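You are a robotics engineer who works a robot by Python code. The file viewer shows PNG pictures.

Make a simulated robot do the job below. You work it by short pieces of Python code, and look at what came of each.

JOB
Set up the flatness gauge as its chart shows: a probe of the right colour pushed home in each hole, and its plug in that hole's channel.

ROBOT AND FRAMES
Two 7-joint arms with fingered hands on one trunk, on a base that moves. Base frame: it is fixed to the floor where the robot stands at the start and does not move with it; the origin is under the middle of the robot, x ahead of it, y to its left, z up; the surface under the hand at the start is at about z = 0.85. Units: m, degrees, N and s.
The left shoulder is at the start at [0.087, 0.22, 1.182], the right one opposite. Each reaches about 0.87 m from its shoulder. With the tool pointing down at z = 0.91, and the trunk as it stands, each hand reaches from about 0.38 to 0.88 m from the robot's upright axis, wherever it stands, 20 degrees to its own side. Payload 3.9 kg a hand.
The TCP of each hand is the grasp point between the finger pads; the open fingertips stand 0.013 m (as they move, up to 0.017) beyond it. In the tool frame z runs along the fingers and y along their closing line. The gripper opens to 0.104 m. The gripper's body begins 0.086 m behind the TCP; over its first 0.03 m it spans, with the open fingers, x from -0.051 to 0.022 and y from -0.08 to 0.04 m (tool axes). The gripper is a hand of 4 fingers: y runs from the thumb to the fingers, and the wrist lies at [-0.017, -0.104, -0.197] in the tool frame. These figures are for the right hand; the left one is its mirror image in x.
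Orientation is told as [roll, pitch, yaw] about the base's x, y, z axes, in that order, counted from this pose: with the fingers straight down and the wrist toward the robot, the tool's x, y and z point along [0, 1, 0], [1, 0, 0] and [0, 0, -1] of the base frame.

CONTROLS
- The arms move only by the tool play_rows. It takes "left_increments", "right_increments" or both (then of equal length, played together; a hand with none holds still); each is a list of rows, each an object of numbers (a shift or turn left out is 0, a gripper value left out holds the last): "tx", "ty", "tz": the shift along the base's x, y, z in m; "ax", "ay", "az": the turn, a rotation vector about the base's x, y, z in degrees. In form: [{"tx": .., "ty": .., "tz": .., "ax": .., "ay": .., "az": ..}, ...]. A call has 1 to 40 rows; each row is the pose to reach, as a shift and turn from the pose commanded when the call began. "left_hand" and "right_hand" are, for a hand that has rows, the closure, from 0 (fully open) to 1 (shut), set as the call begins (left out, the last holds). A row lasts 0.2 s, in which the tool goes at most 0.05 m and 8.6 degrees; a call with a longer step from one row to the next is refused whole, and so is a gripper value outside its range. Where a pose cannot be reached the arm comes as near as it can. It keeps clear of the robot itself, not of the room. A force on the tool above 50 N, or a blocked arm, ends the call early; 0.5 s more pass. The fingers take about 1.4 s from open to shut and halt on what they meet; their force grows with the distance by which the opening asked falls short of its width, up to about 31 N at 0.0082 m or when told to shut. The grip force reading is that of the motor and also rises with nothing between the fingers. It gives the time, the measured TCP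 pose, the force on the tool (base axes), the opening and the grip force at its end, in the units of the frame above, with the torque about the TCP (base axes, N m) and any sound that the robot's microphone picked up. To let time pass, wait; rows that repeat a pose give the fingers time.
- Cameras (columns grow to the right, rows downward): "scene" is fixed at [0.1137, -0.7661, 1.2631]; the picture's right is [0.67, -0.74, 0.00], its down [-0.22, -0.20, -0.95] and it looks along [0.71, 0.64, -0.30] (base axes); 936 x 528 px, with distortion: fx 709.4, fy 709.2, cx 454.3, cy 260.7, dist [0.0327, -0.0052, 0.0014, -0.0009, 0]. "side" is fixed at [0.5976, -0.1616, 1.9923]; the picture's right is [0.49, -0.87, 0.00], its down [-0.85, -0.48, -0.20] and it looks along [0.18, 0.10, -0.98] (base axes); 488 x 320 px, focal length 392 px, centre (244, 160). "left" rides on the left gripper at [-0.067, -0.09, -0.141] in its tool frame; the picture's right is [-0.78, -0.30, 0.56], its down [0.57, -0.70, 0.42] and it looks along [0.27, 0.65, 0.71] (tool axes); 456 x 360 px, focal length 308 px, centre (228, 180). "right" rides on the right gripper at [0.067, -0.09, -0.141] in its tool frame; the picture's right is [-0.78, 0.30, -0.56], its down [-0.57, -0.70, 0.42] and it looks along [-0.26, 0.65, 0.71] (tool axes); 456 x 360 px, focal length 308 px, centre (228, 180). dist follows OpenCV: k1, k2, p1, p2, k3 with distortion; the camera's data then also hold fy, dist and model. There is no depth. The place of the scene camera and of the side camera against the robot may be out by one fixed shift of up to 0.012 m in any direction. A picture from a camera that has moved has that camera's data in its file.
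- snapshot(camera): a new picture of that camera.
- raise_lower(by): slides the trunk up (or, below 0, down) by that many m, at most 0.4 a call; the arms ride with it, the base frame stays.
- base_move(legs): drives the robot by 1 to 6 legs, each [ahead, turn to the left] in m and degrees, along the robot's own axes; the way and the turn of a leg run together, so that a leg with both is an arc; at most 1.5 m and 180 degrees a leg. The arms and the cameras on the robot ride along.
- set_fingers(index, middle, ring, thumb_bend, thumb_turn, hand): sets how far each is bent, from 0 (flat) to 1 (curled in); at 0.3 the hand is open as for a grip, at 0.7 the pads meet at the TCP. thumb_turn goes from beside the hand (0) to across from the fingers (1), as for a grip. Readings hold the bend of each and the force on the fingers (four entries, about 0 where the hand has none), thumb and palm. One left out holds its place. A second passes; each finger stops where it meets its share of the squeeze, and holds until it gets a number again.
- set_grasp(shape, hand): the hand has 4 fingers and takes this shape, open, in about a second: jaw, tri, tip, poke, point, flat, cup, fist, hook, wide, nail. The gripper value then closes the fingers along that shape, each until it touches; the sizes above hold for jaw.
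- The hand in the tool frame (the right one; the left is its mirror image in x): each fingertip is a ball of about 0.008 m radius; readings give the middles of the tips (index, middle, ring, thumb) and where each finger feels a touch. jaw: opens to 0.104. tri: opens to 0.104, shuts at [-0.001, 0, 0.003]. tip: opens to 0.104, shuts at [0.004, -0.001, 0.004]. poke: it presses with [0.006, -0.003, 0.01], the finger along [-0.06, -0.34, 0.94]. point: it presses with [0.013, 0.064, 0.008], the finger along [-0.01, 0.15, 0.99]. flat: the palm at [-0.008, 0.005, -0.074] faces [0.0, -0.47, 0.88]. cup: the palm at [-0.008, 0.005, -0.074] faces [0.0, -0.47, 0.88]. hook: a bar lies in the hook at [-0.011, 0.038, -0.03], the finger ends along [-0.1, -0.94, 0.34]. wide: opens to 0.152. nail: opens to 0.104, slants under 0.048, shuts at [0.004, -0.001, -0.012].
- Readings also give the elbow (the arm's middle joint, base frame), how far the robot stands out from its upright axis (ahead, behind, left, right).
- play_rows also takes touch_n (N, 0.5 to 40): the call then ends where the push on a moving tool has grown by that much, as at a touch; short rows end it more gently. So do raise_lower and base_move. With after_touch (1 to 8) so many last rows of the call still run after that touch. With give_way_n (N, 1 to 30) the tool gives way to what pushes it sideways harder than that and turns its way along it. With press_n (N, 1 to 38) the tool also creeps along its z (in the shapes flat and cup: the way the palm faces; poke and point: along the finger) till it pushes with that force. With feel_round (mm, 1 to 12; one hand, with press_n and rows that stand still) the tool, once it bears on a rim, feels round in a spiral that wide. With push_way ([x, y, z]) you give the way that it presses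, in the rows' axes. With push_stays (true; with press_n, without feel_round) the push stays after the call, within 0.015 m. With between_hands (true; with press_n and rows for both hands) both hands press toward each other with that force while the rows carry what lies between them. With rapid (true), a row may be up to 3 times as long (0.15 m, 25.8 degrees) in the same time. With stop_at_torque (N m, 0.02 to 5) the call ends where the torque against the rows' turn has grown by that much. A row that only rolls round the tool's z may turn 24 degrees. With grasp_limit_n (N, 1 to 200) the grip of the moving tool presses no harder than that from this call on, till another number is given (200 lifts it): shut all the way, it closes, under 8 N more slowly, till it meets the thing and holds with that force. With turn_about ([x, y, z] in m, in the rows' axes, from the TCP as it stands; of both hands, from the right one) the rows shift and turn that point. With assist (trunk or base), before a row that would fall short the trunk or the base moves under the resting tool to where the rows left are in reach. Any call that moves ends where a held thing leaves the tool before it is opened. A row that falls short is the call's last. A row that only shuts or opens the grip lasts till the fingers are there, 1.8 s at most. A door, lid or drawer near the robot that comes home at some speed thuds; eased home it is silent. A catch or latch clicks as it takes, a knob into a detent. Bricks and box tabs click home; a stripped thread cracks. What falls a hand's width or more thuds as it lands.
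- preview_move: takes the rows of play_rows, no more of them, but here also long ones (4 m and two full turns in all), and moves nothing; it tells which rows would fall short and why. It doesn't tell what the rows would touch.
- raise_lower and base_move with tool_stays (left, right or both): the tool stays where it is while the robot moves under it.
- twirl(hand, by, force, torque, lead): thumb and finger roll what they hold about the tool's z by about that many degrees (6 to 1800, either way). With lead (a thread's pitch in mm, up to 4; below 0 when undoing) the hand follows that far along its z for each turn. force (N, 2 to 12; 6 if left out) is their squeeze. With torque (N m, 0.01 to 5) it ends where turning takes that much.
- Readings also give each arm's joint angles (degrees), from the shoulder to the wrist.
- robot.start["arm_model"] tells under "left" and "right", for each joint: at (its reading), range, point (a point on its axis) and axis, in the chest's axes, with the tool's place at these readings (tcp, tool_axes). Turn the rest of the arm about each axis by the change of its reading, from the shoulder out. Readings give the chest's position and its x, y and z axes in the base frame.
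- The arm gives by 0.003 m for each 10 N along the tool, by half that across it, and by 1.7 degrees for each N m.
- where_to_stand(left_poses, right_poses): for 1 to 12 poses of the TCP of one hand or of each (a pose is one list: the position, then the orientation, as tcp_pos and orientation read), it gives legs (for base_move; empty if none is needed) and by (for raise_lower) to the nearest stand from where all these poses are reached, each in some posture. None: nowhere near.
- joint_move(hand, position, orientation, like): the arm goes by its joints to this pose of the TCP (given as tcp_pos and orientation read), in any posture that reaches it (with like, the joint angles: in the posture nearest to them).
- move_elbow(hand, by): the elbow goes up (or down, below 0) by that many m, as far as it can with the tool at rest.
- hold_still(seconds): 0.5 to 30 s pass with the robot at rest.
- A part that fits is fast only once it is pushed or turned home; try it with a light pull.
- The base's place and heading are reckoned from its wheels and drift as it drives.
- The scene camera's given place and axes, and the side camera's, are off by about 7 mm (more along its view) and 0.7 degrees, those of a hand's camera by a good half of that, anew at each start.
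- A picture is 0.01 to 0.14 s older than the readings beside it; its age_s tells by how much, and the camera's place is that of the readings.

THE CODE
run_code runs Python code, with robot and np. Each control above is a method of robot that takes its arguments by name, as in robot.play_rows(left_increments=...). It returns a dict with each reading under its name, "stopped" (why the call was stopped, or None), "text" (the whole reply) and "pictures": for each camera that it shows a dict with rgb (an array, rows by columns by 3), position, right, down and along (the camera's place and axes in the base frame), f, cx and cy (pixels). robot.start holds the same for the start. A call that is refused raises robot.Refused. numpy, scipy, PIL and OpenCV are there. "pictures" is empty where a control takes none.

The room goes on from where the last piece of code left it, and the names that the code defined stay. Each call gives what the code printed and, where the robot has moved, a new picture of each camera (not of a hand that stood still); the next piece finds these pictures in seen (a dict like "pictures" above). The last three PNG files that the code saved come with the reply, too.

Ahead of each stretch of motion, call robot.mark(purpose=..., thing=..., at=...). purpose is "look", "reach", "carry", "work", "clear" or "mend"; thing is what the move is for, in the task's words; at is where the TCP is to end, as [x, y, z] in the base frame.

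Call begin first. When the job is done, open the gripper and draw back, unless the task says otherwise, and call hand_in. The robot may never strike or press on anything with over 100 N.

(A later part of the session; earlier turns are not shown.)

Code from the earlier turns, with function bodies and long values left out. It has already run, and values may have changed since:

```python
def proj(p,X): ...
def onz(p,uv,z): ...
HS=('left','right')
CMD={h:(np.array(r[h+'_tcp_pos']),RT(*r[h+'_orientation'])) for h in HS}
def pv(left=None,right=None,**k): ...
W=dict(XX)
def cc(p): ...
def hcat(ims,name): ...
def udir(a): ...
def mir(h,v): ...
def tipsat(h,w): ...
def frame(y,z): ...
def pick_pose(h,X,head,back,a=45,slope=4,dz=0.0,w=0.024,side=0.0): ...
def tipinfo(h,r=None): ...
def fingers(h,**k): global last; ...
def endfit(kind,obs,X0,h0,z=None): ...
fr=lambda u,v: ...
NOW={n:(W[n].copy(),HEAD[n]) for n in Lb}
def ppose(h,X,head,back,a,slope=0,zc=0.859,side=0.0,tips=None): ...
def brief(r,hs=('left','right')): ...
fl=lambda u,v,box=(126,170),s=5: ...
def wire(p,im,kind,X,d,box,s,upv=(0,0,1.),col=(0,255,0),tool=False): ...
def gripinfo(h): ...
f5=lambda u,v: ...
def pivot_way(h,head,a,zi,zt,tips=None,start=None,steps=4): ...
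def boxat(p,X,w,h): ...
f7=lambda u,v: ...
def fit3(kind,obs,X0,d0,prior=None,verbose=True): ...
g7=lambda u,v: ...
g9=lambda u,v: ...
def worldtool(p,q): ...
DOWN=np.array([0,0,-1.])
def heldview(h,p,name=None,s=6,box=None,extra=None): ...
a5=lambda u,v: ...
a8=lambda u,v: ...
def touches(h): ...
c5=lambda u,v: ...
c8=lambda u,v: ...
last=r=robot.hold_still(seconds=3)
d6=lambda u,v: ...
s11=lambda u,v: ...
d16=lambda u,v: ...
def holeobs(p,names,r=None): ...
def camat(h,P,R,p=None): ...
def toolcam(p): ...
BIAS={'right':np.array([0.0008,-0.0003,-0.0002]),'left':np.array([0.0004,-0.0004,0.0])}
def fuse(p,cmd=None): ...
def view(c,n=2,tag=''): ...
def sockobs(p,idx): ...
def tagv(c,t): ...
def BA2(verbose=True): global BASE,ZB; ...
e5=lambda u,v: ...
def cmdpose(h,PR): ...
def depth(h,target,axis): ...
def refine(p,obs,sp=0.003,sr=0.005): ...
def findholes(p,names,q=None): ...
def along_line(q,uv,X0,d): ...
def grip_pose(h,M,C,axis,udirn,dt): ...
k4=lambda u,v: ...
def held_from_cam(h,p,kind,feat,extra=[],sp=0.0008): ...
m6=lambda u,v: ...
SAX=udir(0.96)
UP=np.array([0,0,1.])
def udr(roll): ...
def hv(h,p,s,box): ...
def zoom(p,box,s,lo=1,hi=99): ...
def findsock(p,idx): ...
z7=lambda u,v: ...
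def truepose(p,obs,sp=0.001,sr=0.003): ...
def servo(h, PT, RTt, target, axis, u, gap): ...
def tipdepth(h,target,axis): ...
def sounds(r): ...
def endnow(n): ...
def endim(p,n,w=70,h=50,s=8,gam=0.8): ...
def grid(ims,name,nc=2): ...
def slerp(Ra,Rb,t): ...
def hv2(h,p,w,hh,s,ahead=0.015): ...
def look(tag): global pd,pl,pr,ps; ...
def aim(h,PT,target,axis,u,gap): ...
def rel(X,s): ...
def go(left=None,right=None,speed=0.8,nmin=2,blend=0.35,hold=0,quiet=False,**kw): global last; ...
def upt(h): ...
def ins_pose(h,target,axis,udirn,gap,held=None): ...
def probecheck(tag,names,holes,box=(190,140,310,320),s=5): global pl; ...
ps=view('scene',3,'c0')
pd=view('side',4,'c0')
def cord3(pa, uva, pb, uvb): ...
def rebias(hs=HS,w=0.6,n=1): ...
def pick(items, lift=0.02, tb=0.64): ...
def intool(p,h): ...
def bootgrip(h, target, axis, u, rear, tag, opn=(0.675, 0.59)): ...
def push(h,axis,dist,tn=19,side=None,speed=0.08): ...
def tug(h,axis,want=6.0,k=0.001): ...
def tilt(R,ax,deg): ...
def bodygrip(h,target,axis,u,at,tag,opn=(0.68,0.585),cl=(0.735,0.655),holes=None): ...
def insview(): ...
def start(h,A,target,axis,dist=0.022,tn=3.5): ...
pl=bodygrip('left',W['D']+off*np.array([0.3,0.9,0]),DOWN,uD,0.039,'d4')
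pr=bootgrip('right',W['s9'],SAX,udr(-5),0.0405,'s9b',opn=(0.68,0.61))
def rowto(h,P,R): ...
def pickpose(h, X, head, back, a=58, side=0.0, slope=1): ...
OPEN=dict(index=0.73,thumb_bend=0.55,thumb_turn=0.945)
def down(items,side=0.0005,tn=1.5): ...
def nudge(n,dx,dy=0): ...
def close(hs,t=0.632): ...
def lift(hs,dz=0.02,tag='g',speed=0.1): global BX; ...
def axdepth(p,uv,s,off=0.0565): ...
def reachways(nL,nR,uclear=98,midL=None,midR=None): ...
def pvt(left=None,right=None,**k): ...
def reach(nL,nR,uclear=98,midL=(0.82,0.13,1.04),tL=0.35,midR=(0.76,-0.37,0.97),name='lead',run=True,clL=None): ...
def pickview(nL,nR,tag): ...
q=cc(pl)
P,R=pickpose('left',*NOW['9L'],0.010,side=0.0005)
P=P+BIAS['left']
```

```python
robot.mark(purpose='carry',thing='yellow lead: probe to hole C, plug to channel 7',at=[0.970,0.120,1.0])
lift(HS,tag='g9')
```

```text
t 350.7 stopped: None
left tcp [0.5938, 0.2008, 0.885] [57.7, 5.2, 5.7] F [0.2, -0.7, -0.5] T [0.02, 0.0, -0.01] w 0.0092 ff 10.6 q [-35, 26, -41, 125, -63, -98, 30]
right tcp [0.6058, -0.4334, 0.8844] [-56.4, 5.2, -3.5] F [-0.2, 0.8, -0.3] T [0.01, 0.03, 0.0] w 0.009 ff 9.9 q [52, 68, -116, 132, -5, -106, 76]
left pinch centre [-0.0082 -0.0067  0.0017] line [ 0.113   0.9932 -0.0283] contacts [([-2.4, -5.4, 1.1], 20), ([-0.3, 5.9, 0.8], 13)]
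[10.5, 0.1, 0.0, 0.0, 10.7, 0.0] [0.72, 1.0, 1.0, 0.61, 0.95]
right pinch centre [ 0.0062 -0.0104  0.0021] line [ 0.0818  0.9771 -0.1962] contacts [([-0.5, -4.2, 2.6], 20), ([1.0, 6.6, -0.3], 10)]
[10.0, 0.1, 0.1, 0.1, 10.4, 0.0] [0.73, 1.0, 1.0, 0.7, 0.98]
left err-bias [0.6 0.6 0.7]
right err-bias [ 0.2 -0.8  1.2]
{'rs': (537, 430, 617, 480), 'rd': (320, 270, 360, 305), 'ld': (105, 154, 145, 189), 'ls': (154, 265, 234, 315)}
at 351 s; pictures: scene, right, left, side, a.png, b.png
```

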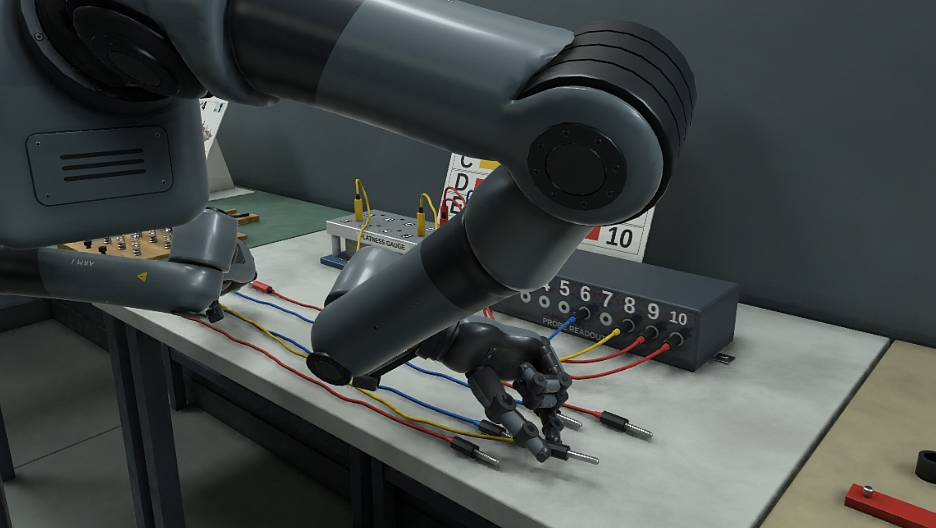

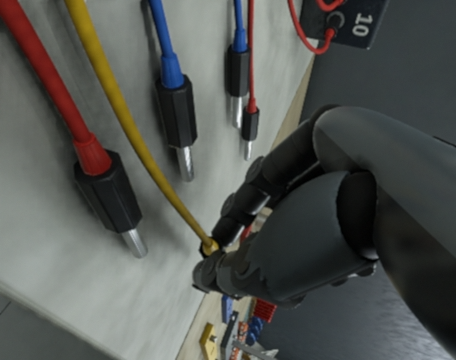

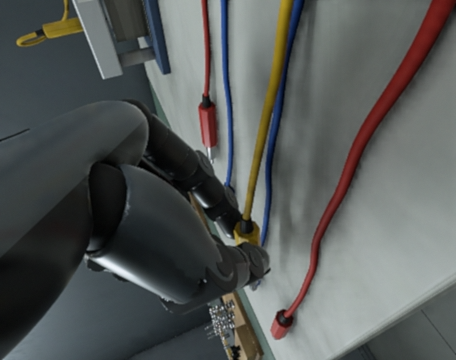

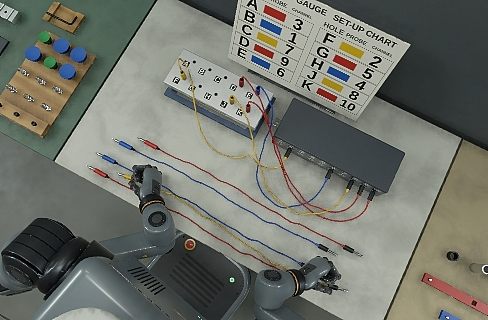

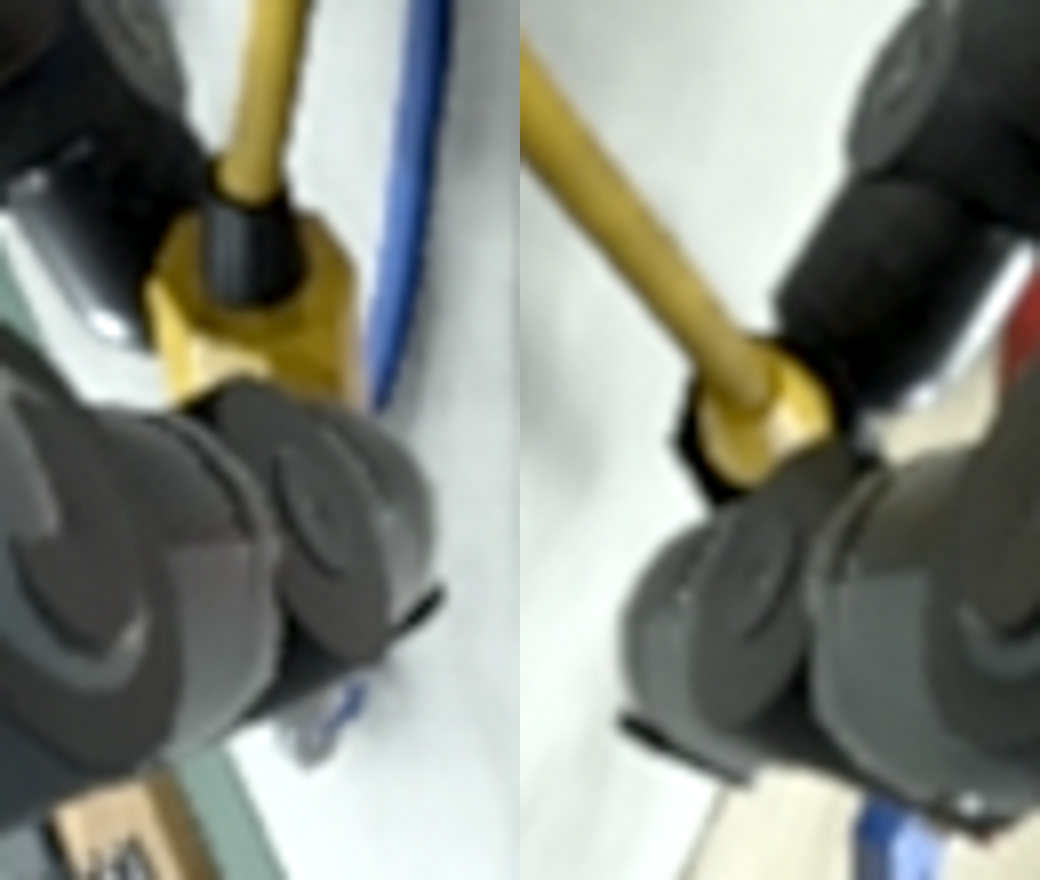

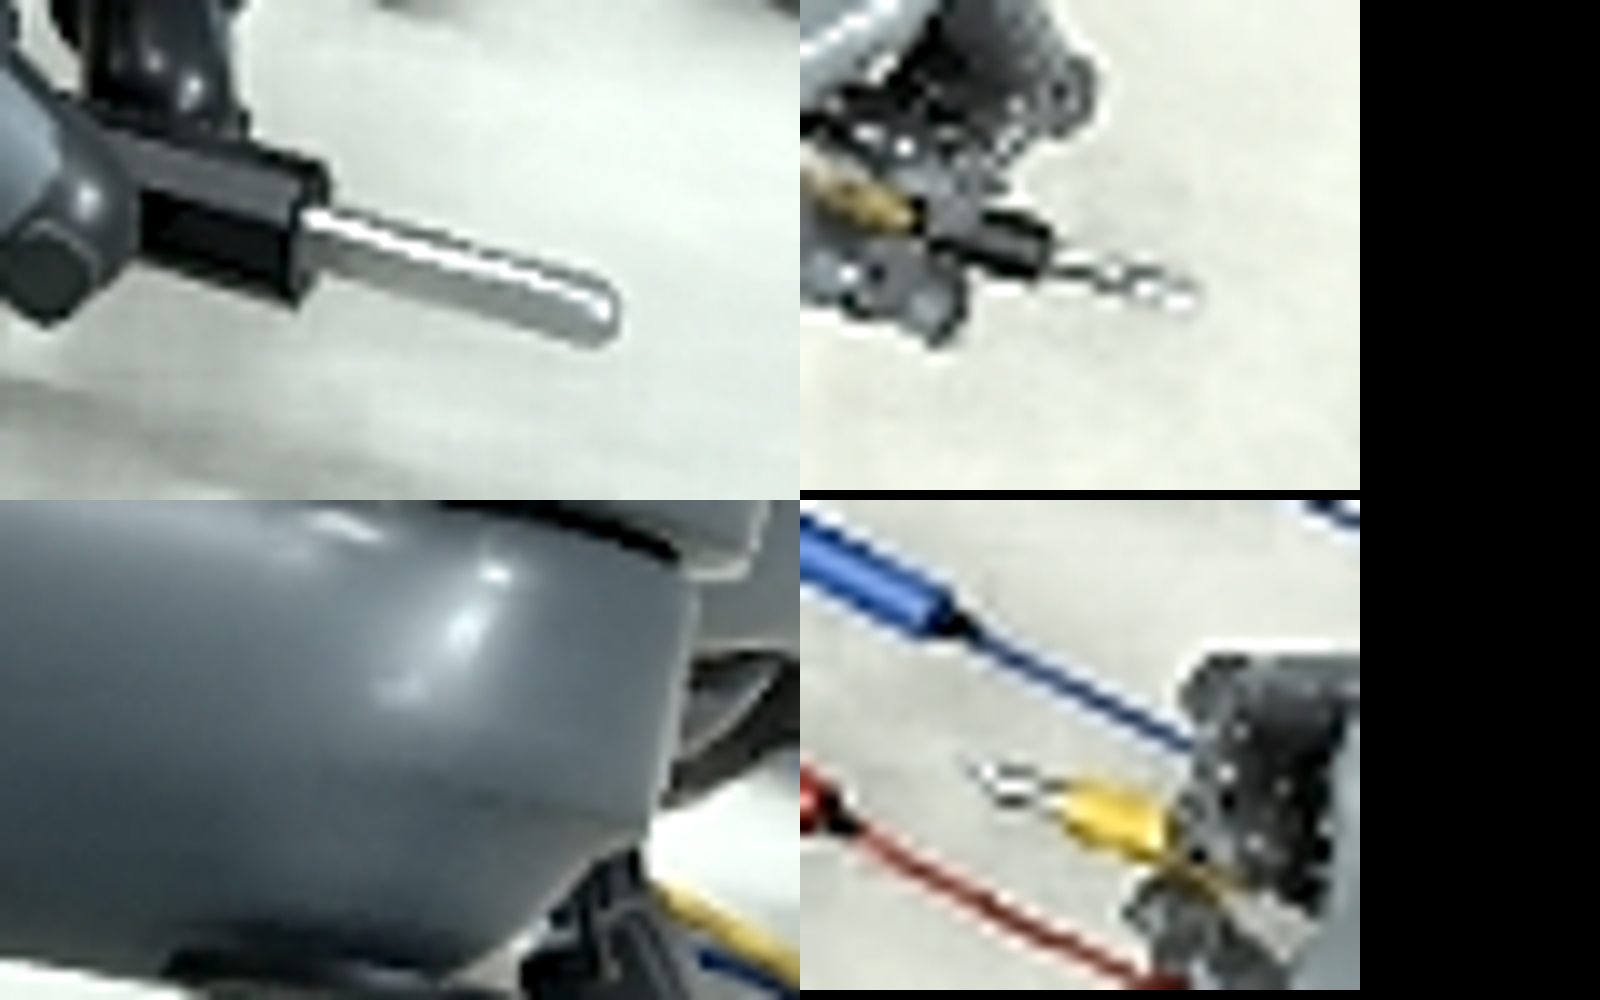

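```python
held_from_cam('left',pl,'probe',[('rear',(246.6,230.4),1.0),('boot',(246.1,219.0),1.2),('tip',(253.8,290.3),1.0)],extra=[(intool(pd,'left'),'front',(123.9,176),1.5),(intool(pd,'left'),'tip',(116.8,172.7),1.5)],sp=0.0015)
held_from_cam('right',pr,'plug',[('rear',(210.6,248.1),1.0),('boot',(206.9,241.9),1.0)],extra=[(intool(ps,'right'),'front',(568.2,453.5),2.0),(intool(ps,'right'),'tip',(598.2,461.5),2.0),(intool(pd,'right'),'front',(337.5,288.2),1.5),(intool(pd,'right'),'tip',(348.2,291.1),1.5)],sp=0.0015)
insview()
uL=udir(98); uR=udr(-5)
TL=cmdpose('left',ins_pose('left',W['C'],DOWN,uL,0.010)); TR=cmdpose('right',ins_pose('right',W['s7'],SAX,uR,0.008))
RL0,RR0=CMD['left'][1],CMD['right'][1]
wl=[(np.array([0.625,0.195,0.96]),slerp(RL0,TL[1],0.08)),(np.array([0.77,0.135,1.04]),slerp(RL0,TL[1],0.55)),(np.array([0.87,0.118,1.05]),slerp(RL0,TL[1],0.95)),(TL[0]+UP*0.035-np.array([0.02,0,0]),TL[1]),TL]
wr=[(np.array([0.62,-0.41,0.95]),slerp(RR0,TR[1],0.12)),(np.array([0.69,-0.345,0.985]),slerp(RR0,TR[1],0.6)),(np.array([0.77,-0.312,0.955]),TR[1]),(TR[0]-SAX*0.015+UP*0.006,TR[1]),TR]
print(TL[0],TR[0]); pv(left=wl,right=wr,speed=0.65)
```

```text
probe [-0.005  -0.0072  0.0118] [ 0.5024 -0.0894  0.86  ] [ 0.2  0.2 -0.5 -0.2 -0.2 -0.1  0.2  0.1 -0.8  0.4  0.7  0.2 -0.4]
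pinch along -10.4 off [ 2.1  0.4 -1.2] tilt 59.7
plug [ 0.0046 -0.0076  0.0092] [-0.5751  0.2758  0.7702] [-0.3 -0.4  0.5  0.4  0.  -0.2 -0.3 -0.5  0.3  0.4 -0.   0.5 -1.  -0.1 -0.7]
pinch along -7.1 off [-2.4 -0.2 -1.8] tilt 53.3
[0.97   0.1208 0.9983] [ 0.8209 -0.3143  0.8988]
rows 21
every row is in reach
left fingertips at the last pose, as now bent (base frame): [[0.979, 0.112, 0.999], [0.958, 0.154, 1.038], [0.953, 0.172, 1.032], [0.956, 0.106, 0.997]]
right fingertips at the last pose, as now bent (base frame): [[0.827, -0.311, 0.893], [0.793, -0.306, 0.941], [0.8, -0.309, 0.96], [0.826, -0.336, 0.894]]
at 351 s; pictures: scene, side, a.png, b.png
```

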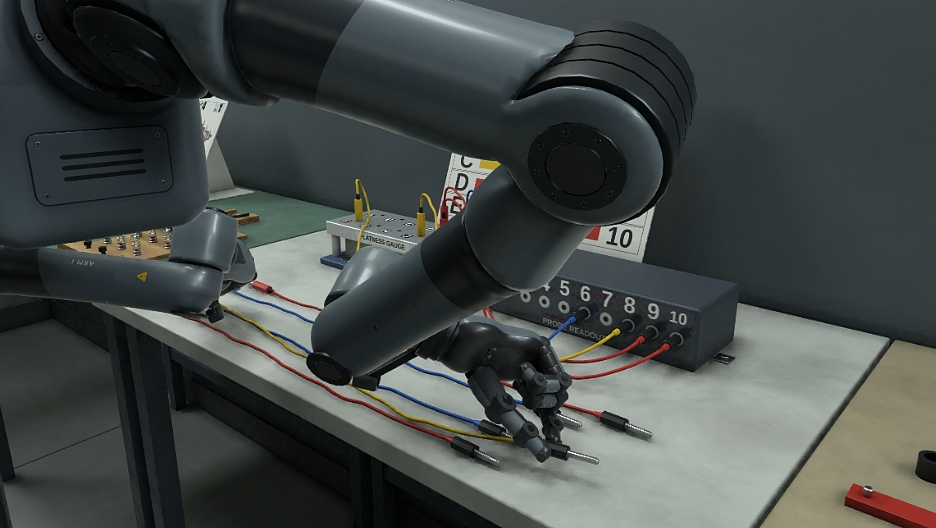

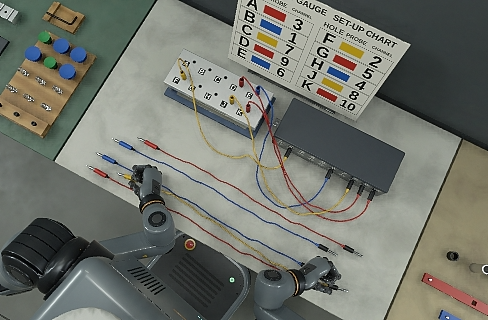

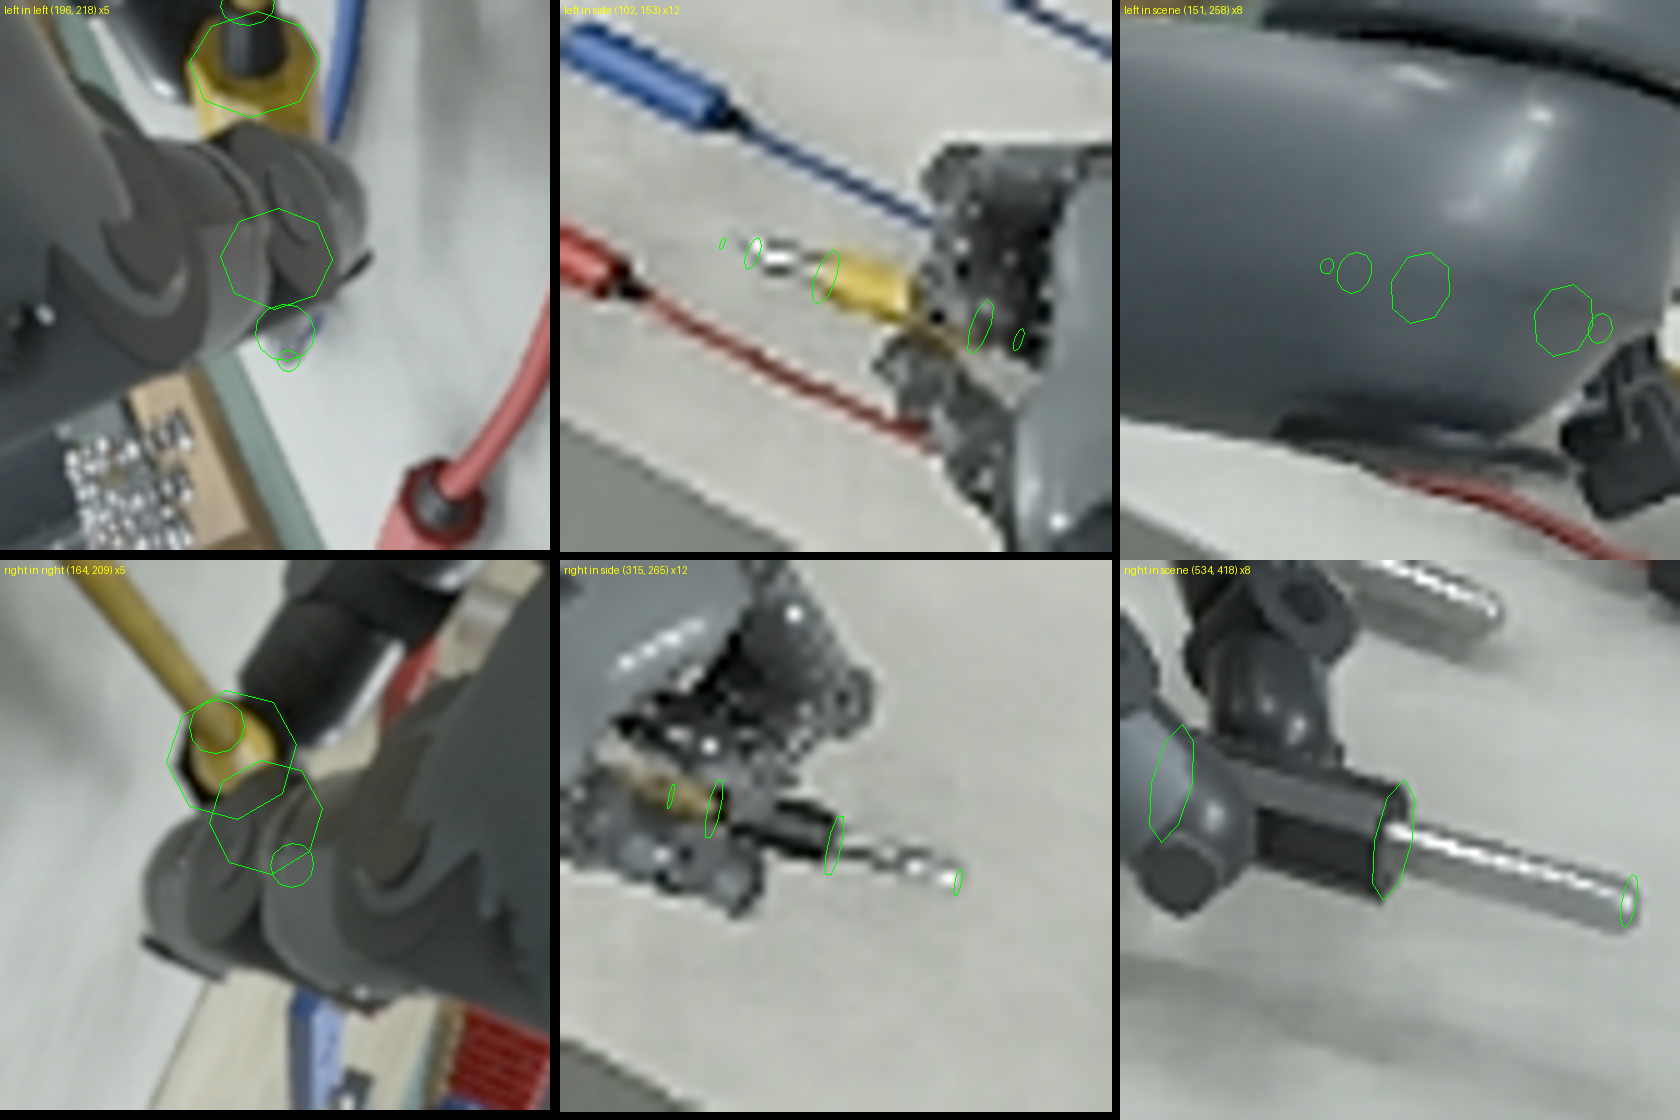

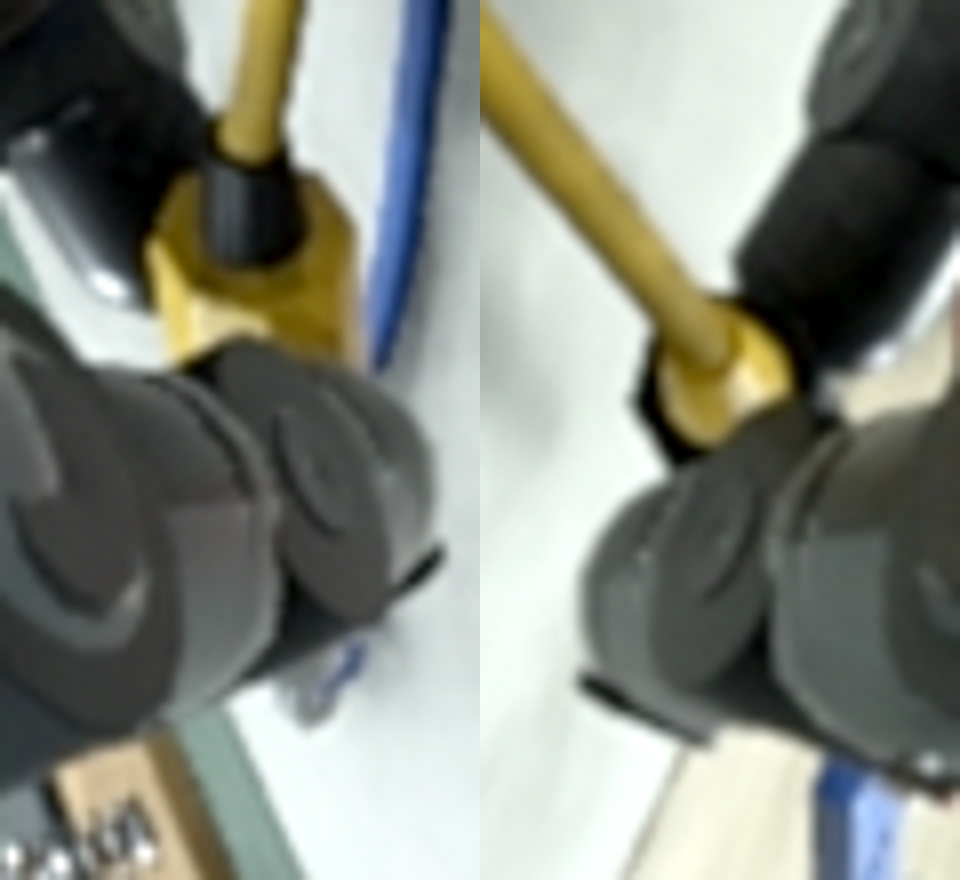

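```python
wl=[(np.array([0.62,0.195,0.965]),slerp(RL0,TL[1],0.08)),(np.array([0.76,0.15,1.05]),slerp(RL0,TL[1],0.5)),(np.array([0.87,0.12,1.06]),slerp(RL0,TL[1],0.95)),(TL[0]+UP*0.04-np.array([0.015,0,0]),TL[1]),TL]
wr=[(np.array([0.62,-0.41,0.955]),slerp(RR0,TR[1],0.12)),(np.array([0.70,-0.36,0.995]),slerp(RR0,TR[1],0.6)),(np.array([0.775,-0.315,0.96]),TR[1]),(TR[0]-SAX*0.015+UP*0.006,TR[1]),TR]
t=pvt(left=wl,right=wr,speed=0.65); print(t)
if 'every row' in t[1]:
    robot.mark(purpose='carry',thing='yellow lead: probe to hole C, plug to channel 7',at=[float(x) for x in TL[0]])
    go(left=wl,right=wr,speed=0.65); gripinfo('left'); gripinfo('right'); rebias(w=0.5); look('c1'); insview()
```

```text
(22, 'every row is in reach')
t 355.7 stopped: None
left tcp [0.9733, 0.1179, 0.9948] [-30.9, -5.6, 7.7] F [-0.5, -0.4, -0.4] T [0.01, 0.03, 0.04] w 0.0087 ff 9.6 q [15, 13, 11, 106, 26, -72, 26]
right tcp [0.8304, -0.3133, 0.8991] [-53.2, 6.3, 74.7] F [-0.6, -0.3, 0.1] T [0.02, 0.02, -0.01] w 0.0088 ff 10.2 q [29, 66, -68, 111, -9, -19, 3]
left pinch centre [-0.0084 -0.0069  0.0017] line [ 0.1269  0.9915 -0.0278] contacts [([-2.6, -5.8, 0.6], 17), ([-1.0, 6.4, 1.2], 20)]
right pinch centre [ 0.0063 -0.0107  0.0022] line [ 0.0923  0.9777 -0.1888] contacts [([1.1, -3.5, 1.6], 25), ([2.4, 6.4, -0.4], 17)]
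left err-bias [-0.1  1.1 -0.6]
right err-bias [-1.  -0.5  0.9]
at 356 s; pictures: scene, right, left, side, a.png, b.png
```

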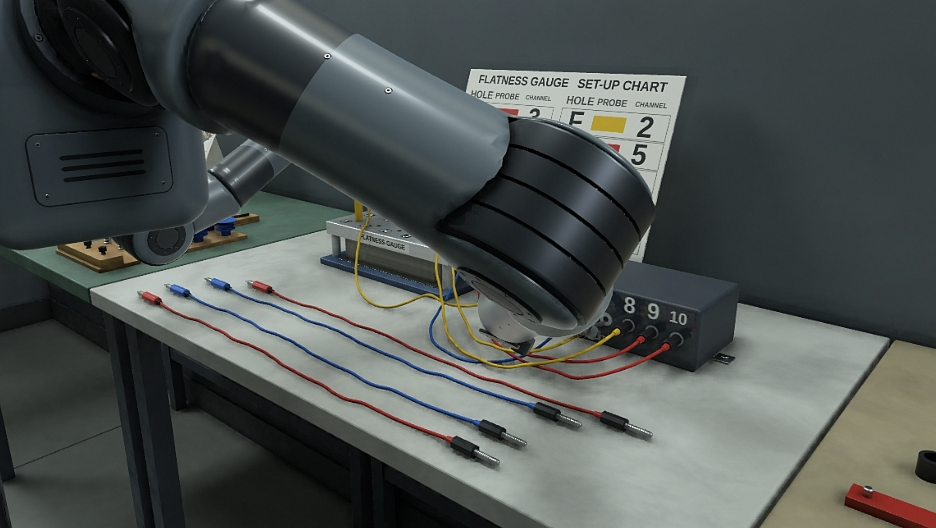

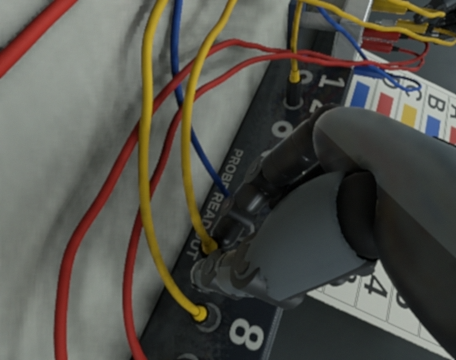

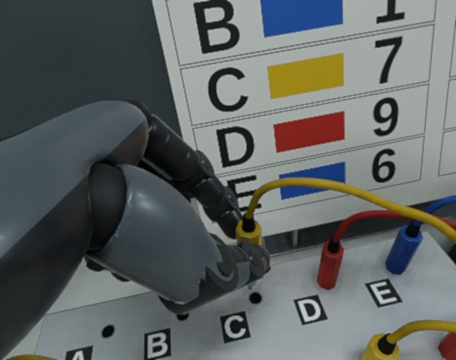

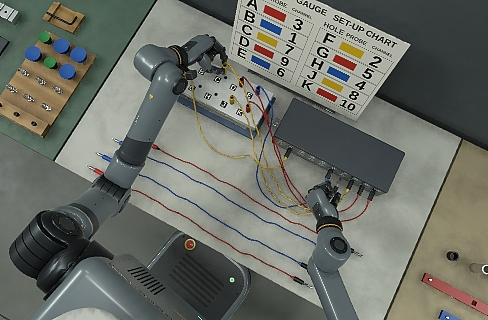

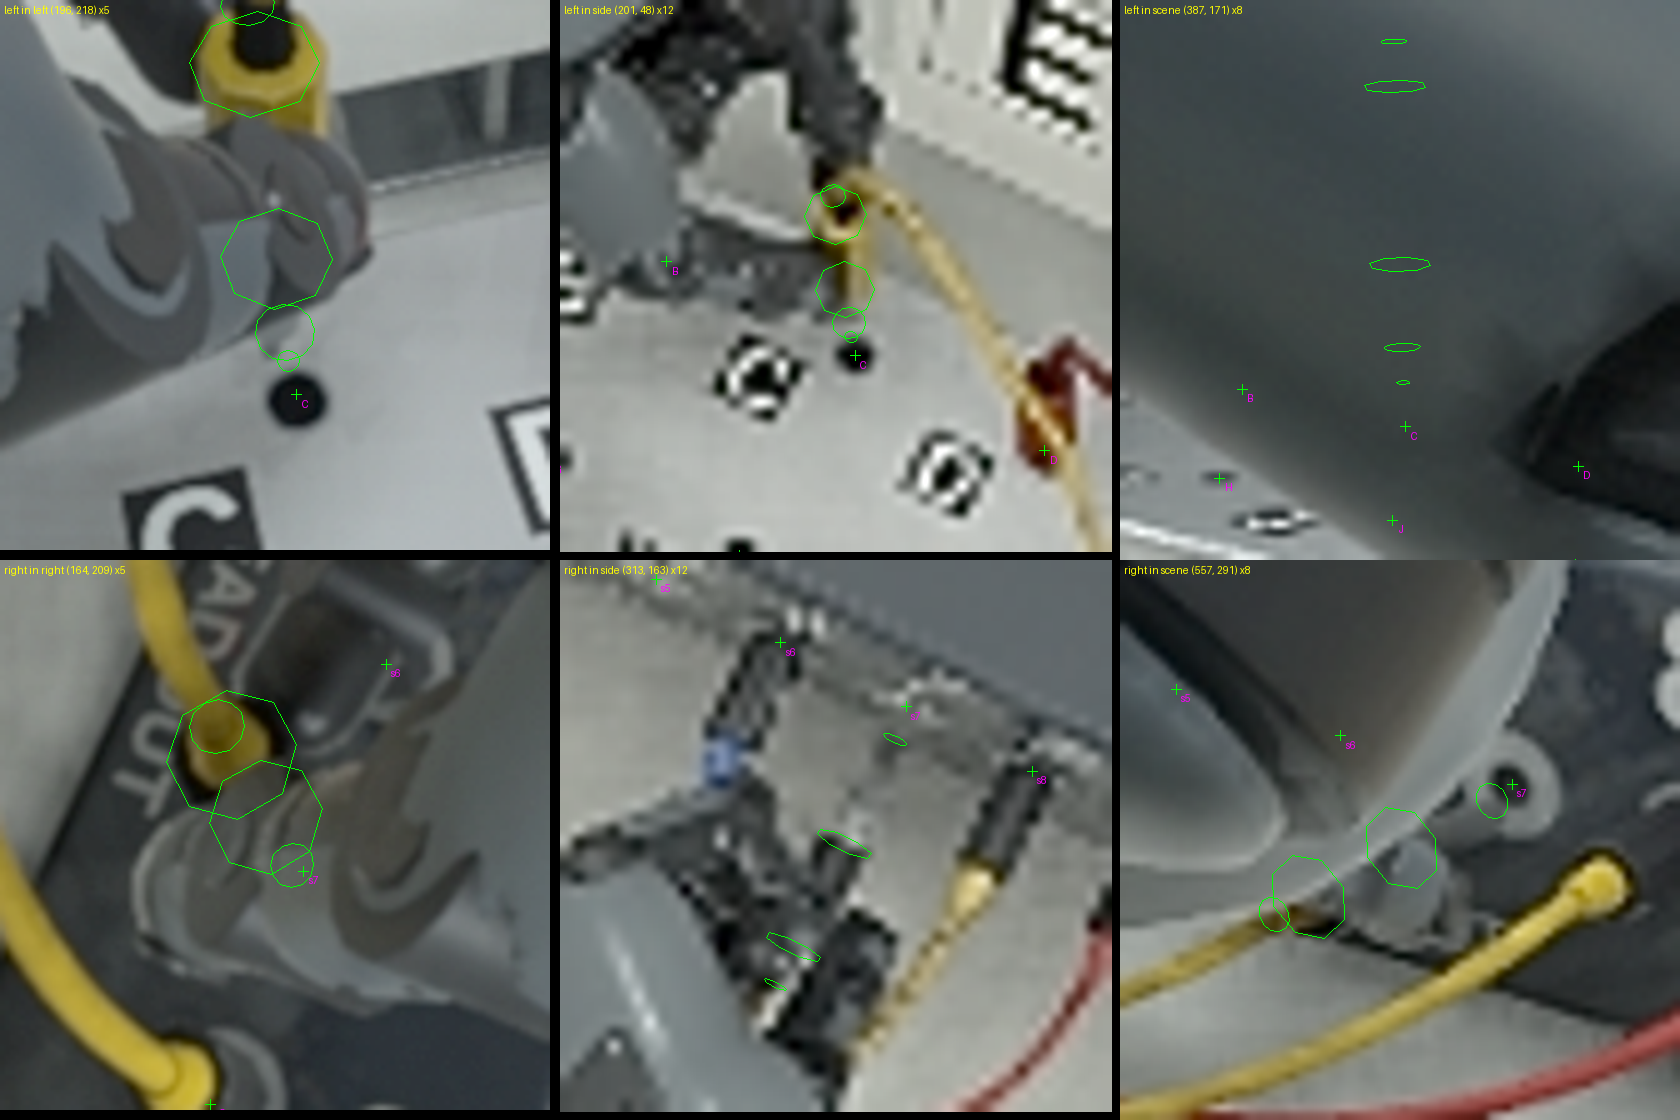

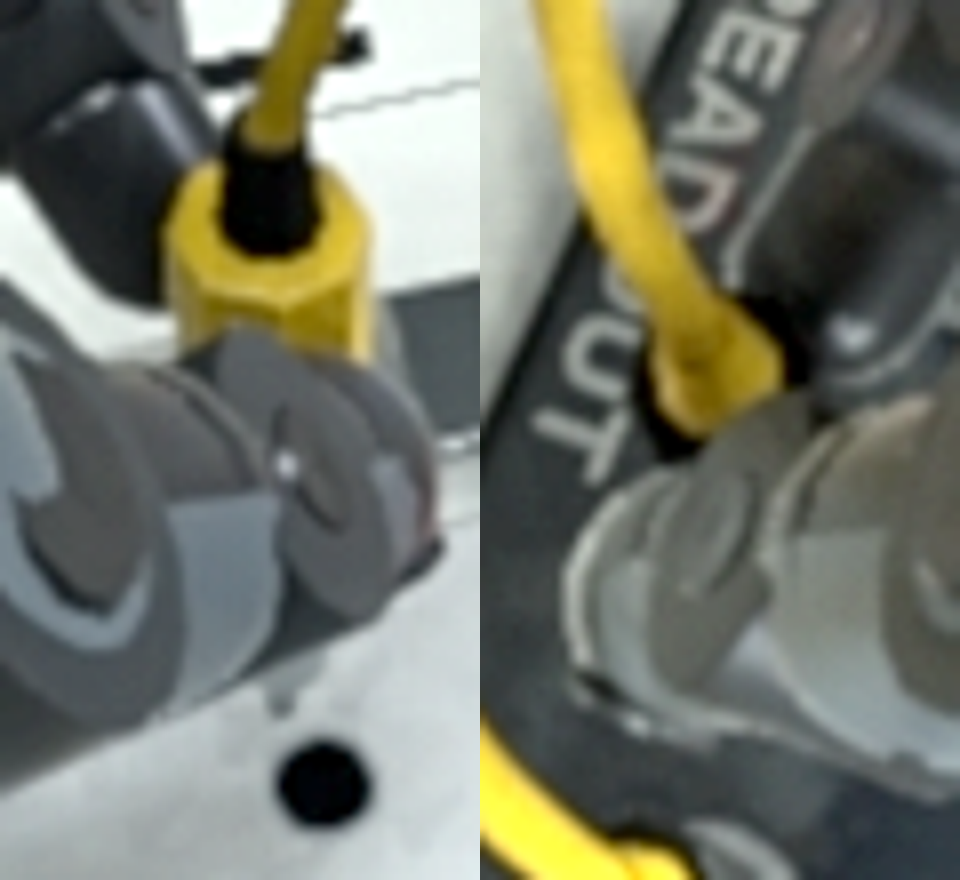

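```python
print(last['right_elbow'],last['left_elbow'])
held_from_cam('left',pl,'probe',[('rear',(248.4,228.9),1.0),('boot',(248.6,217.2),1.2),('tip',(250.3,288.5),1.0)],extra=[(intool(pd,'left'),'rear',(201+283/12,48+213/12),1.2)],sp=0.0015)
oL=findholes(pl,['C','A']); print(oL,{k:proj(cc(pl),W[k])[0] for k in oL}); PTL=truepose(pl,oL)
AL=aim('left',PTL,W['C'],DOWN,uL,0.003)
grid([hv2('left',pl,90,110,7,0.025),zoom(pl,(230,265,275,310),14),hv2('left',pd,30,30,20)],'a.png',3)
```

```text
[0.4032, -0.5563, 1.1553] [0.5228, 0.1924, 1.0027]
probe [-0.0057 -0.007   0.0106] [ 0.5402 -0.0659  0.839 ] [ 0.1  0.1 -0.4 -0.1 -0.1 -0.  -0.3  0.2  0.8  0.2 -0.5]
pinch along -8.9 off [ 2.2  0.3 -1.4] tilt 57.2
{'C': array([255.378, 298.167]), 'A': array([108.1389, 331.4399])} {'C': array([255.3519, 296.9691]), 'A': array([107.8365, 330.373 ])}
refine [ 0.  -0.7 -0.3  1.  -0.5 -0.2] res 0.2
left tip gap 12.4 off [1.4 2.8 0. ] axis err 2.7 move [-0.1 -0.6 -9.9] true-cmd [ 3.5 -3.1 -2.1]
at 356 s; pictures: a.png
```

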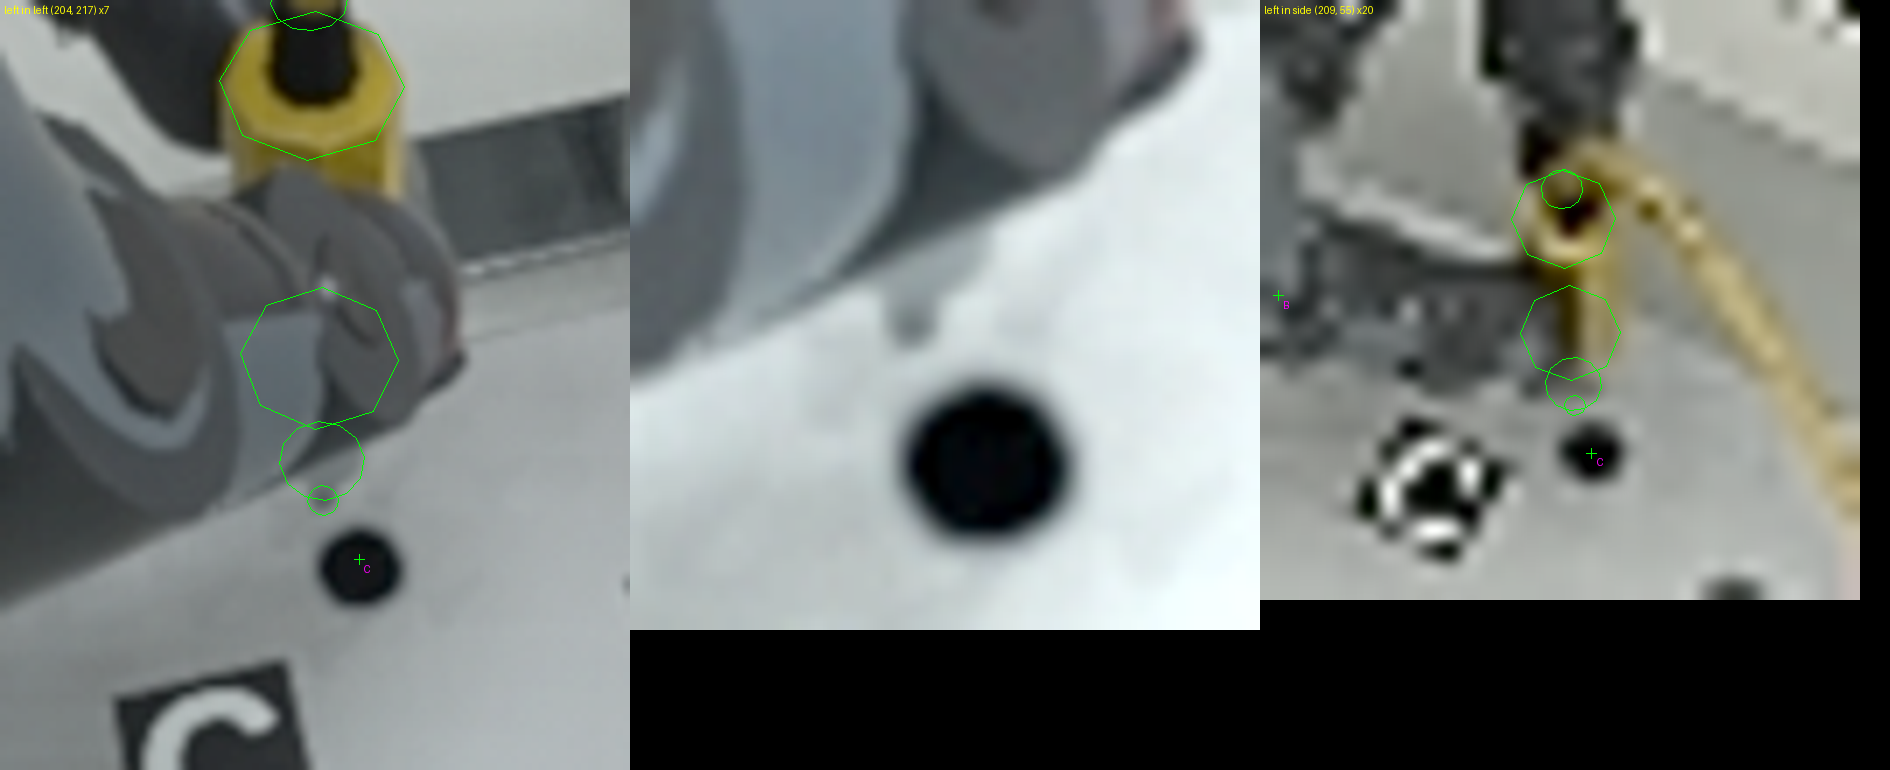

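```python
robot.mark(purpose='work',thing='yellow probe into hole C',at=[float(x) for x in AL[0]+DOWN*0.03])
r=start('left',(AL[0]+UP*0.001,AL[1]),W['C'],DOWN,dist=0.025,tn=4.0); print(r['left_wrist_force'])
pl=view('left',2,'c2'); zoom(pl,(200,190,300,310),7).save('a.png')
```

```text
t 358.0 stopped: stopped in row 8 (left hand): the force on the tool changed by as much as was asked; the commanded pose now lies on the row's line, as far along as the tool got
left tcp [0.9739, 0.1158, 0.9667] [-32.6, -3.7, 7.9] F [-1.0, 0.6, -2.4] T [0.03, -0.01, 0.0] w 0.0087 ff 10.1 q [14, 12, 11, 103, 27, -70, 25]
tip in by 16.6 mm, off [ 0.4 -1.1  0. ]
[9.9, 0.1, 0.0, 0.1, 10.0, 0.1]
left pinch centre [-0.0084 -0.0069  0.0017] line [ 0.1269  0.9915 -0.0278] contacts [([-2.0, -5.9, 0.6], 12), ([0.5, 6.5, 1.7], 16)]
[-1.0, 0.6, -2.4]
at 358 s; pictures: scene, left, side, a.png
```

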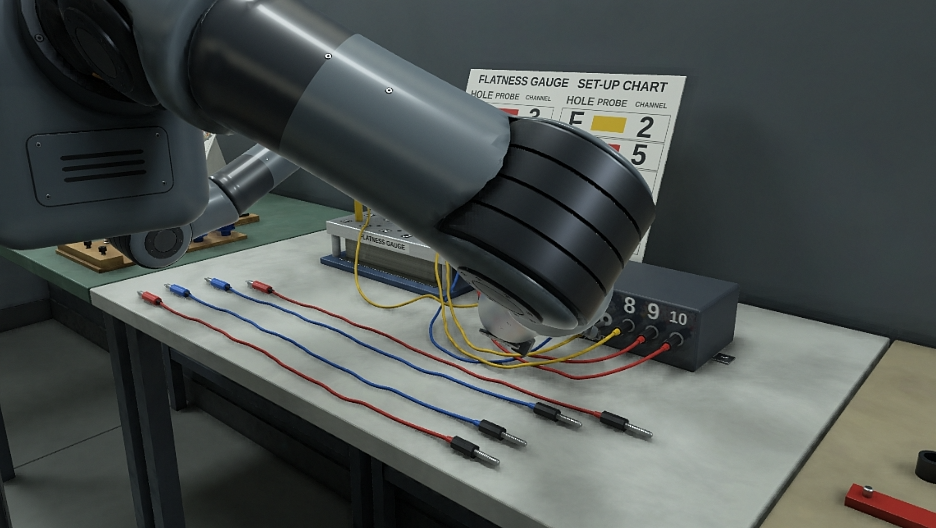

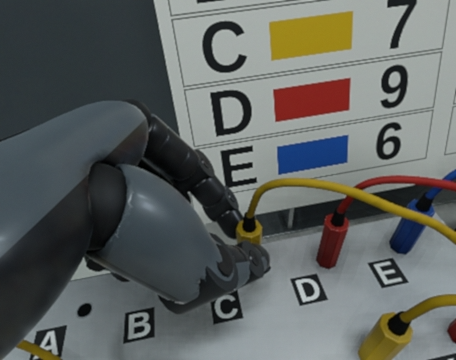

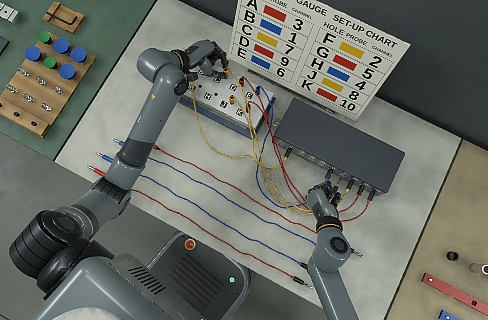

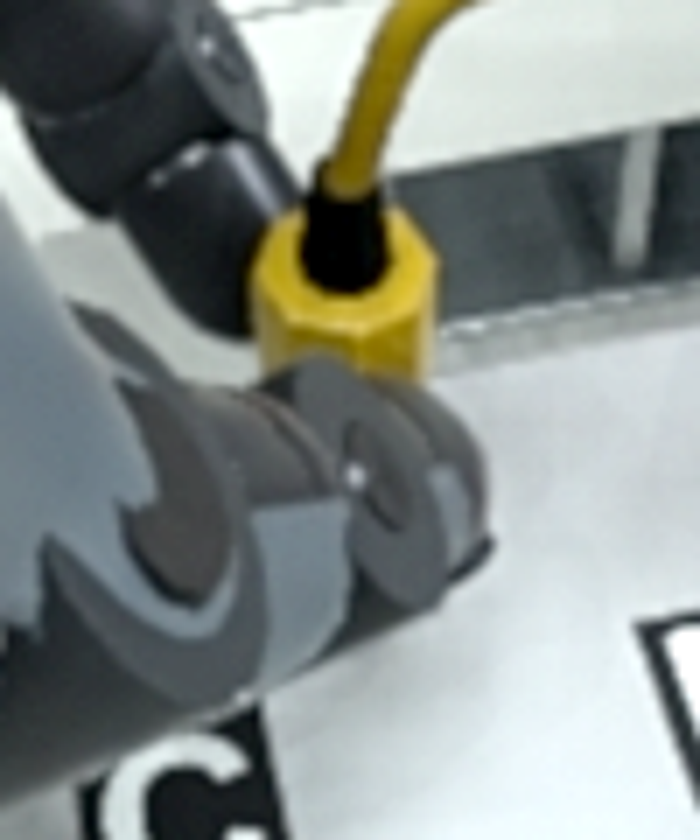

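```python
r=push('left',DOWN,0.022,tn=13,side=-uL*0.0008+np.array([-0.0005,0,0])); depth('left',W['C'],DOWN)
pl=view('left',2,'c3'); zoom(pl,(200,190,300,310),7).save('a.png')
```

```text
t 359.8 stopped: stopped in row 6 (left hand): the force on the tool changed by as much as was asked; the commanded pose now lies on the row's line, as far along as the tool got
left tcp [0.9725, 0.1188, 0.959] [-33.0, -4.2, 7.8] F [-3.6, 3.0, -2.2] T [0.01, 0.0, -0.02] w 0.0073 ff 10.6 q [13, 13, 10, 102, 28, -68, 25]
[9.9, 0.0, 0.0, 0.0, 11.8, 0.1] cmd [-0.4 -0.8 -7.6] moved [-1.4  3.  -7.7]
left pinch centre [-0.0093 -0.0075  0.0011] line [ 0.1944  0.9809 -0.0044] contacts [([-3.2, -3.9, 1.4], 32), ([-0.1, 5.5, 1.5], 20)]
tip in by 24.3 mm, off [-0.5  1.6  0. ]
at 360 s; pictures: scene, left, side, a.png
```

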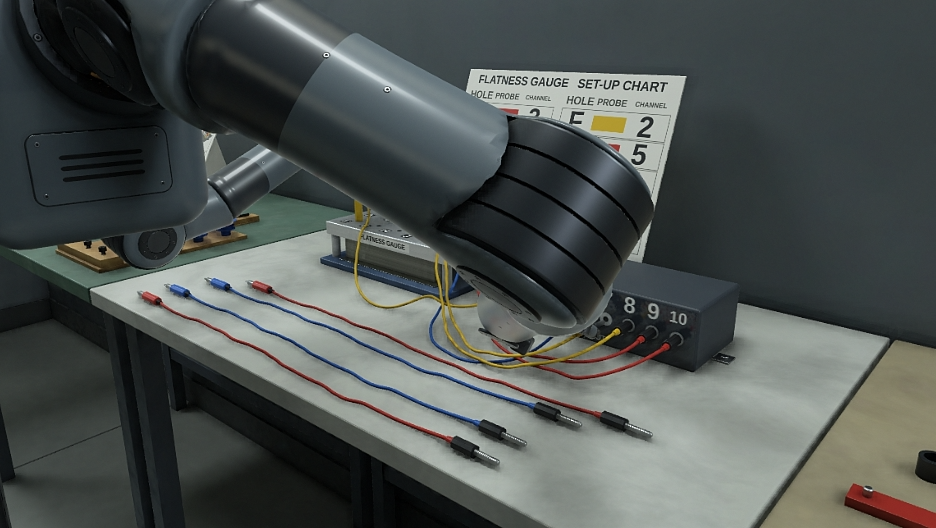

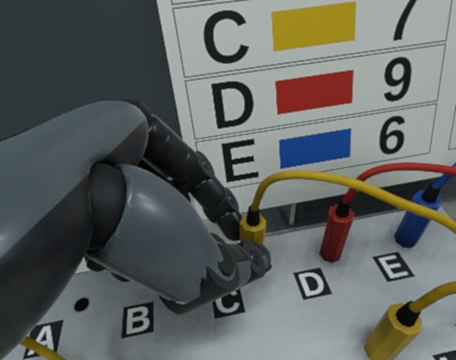

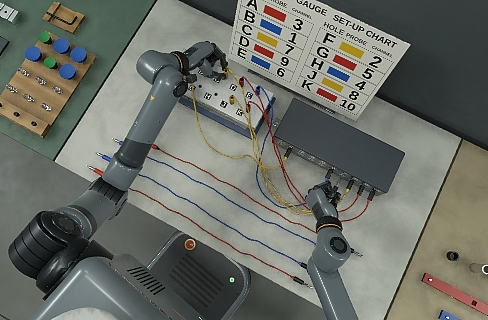

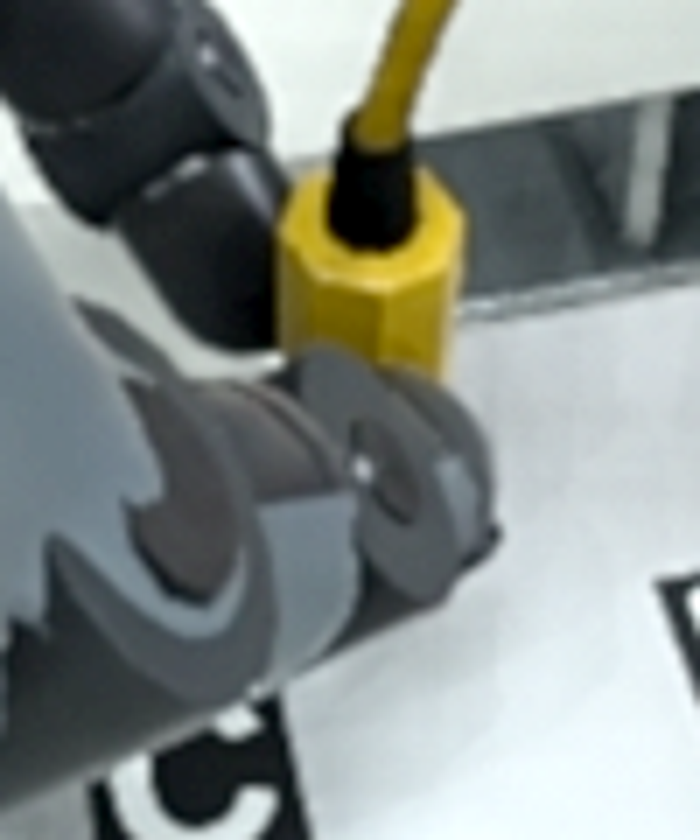

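```python
fingers('left',index=0.68,thumb_bend=0.585,thumb_turn=0.95); rebias(('left',),0.7)
look('c4')
im,PT=probecheck('c4b',['C','D'],['A'],box=(200,180,360,300),s=6)
hcat([im,zoom(pd,(210,55,250,95),16)],'a.png')
```

```text
left w 0.0203 ff 0.1 bend [0.68, 1.0, 1.0, 0.59, 0.96] F [-1.1, 1.1, -0.1] stopped None
left index [0.9842 0.1097 0.9623] thumb [0.9491 0.1062 0.9599] tool [-0.0076  0.01    0.0037] [-0.0064 -0.0253  0.0032] forces [0.0, 0.0, 0.0, 0.0, 0.0, 0.1] {}
left err-bias [0.3 0.7 1.6]
refine [ 0.2  0.1  0.1 -0.2  0.4 -0.2] res 0.0
true-cmd [ 4.  -3.8 -2.6]
0 [16.1  3.  31.2]
3 [-19.   -0.6  28.8]
at 361 s; pictures: scene, left, side, a.png
```

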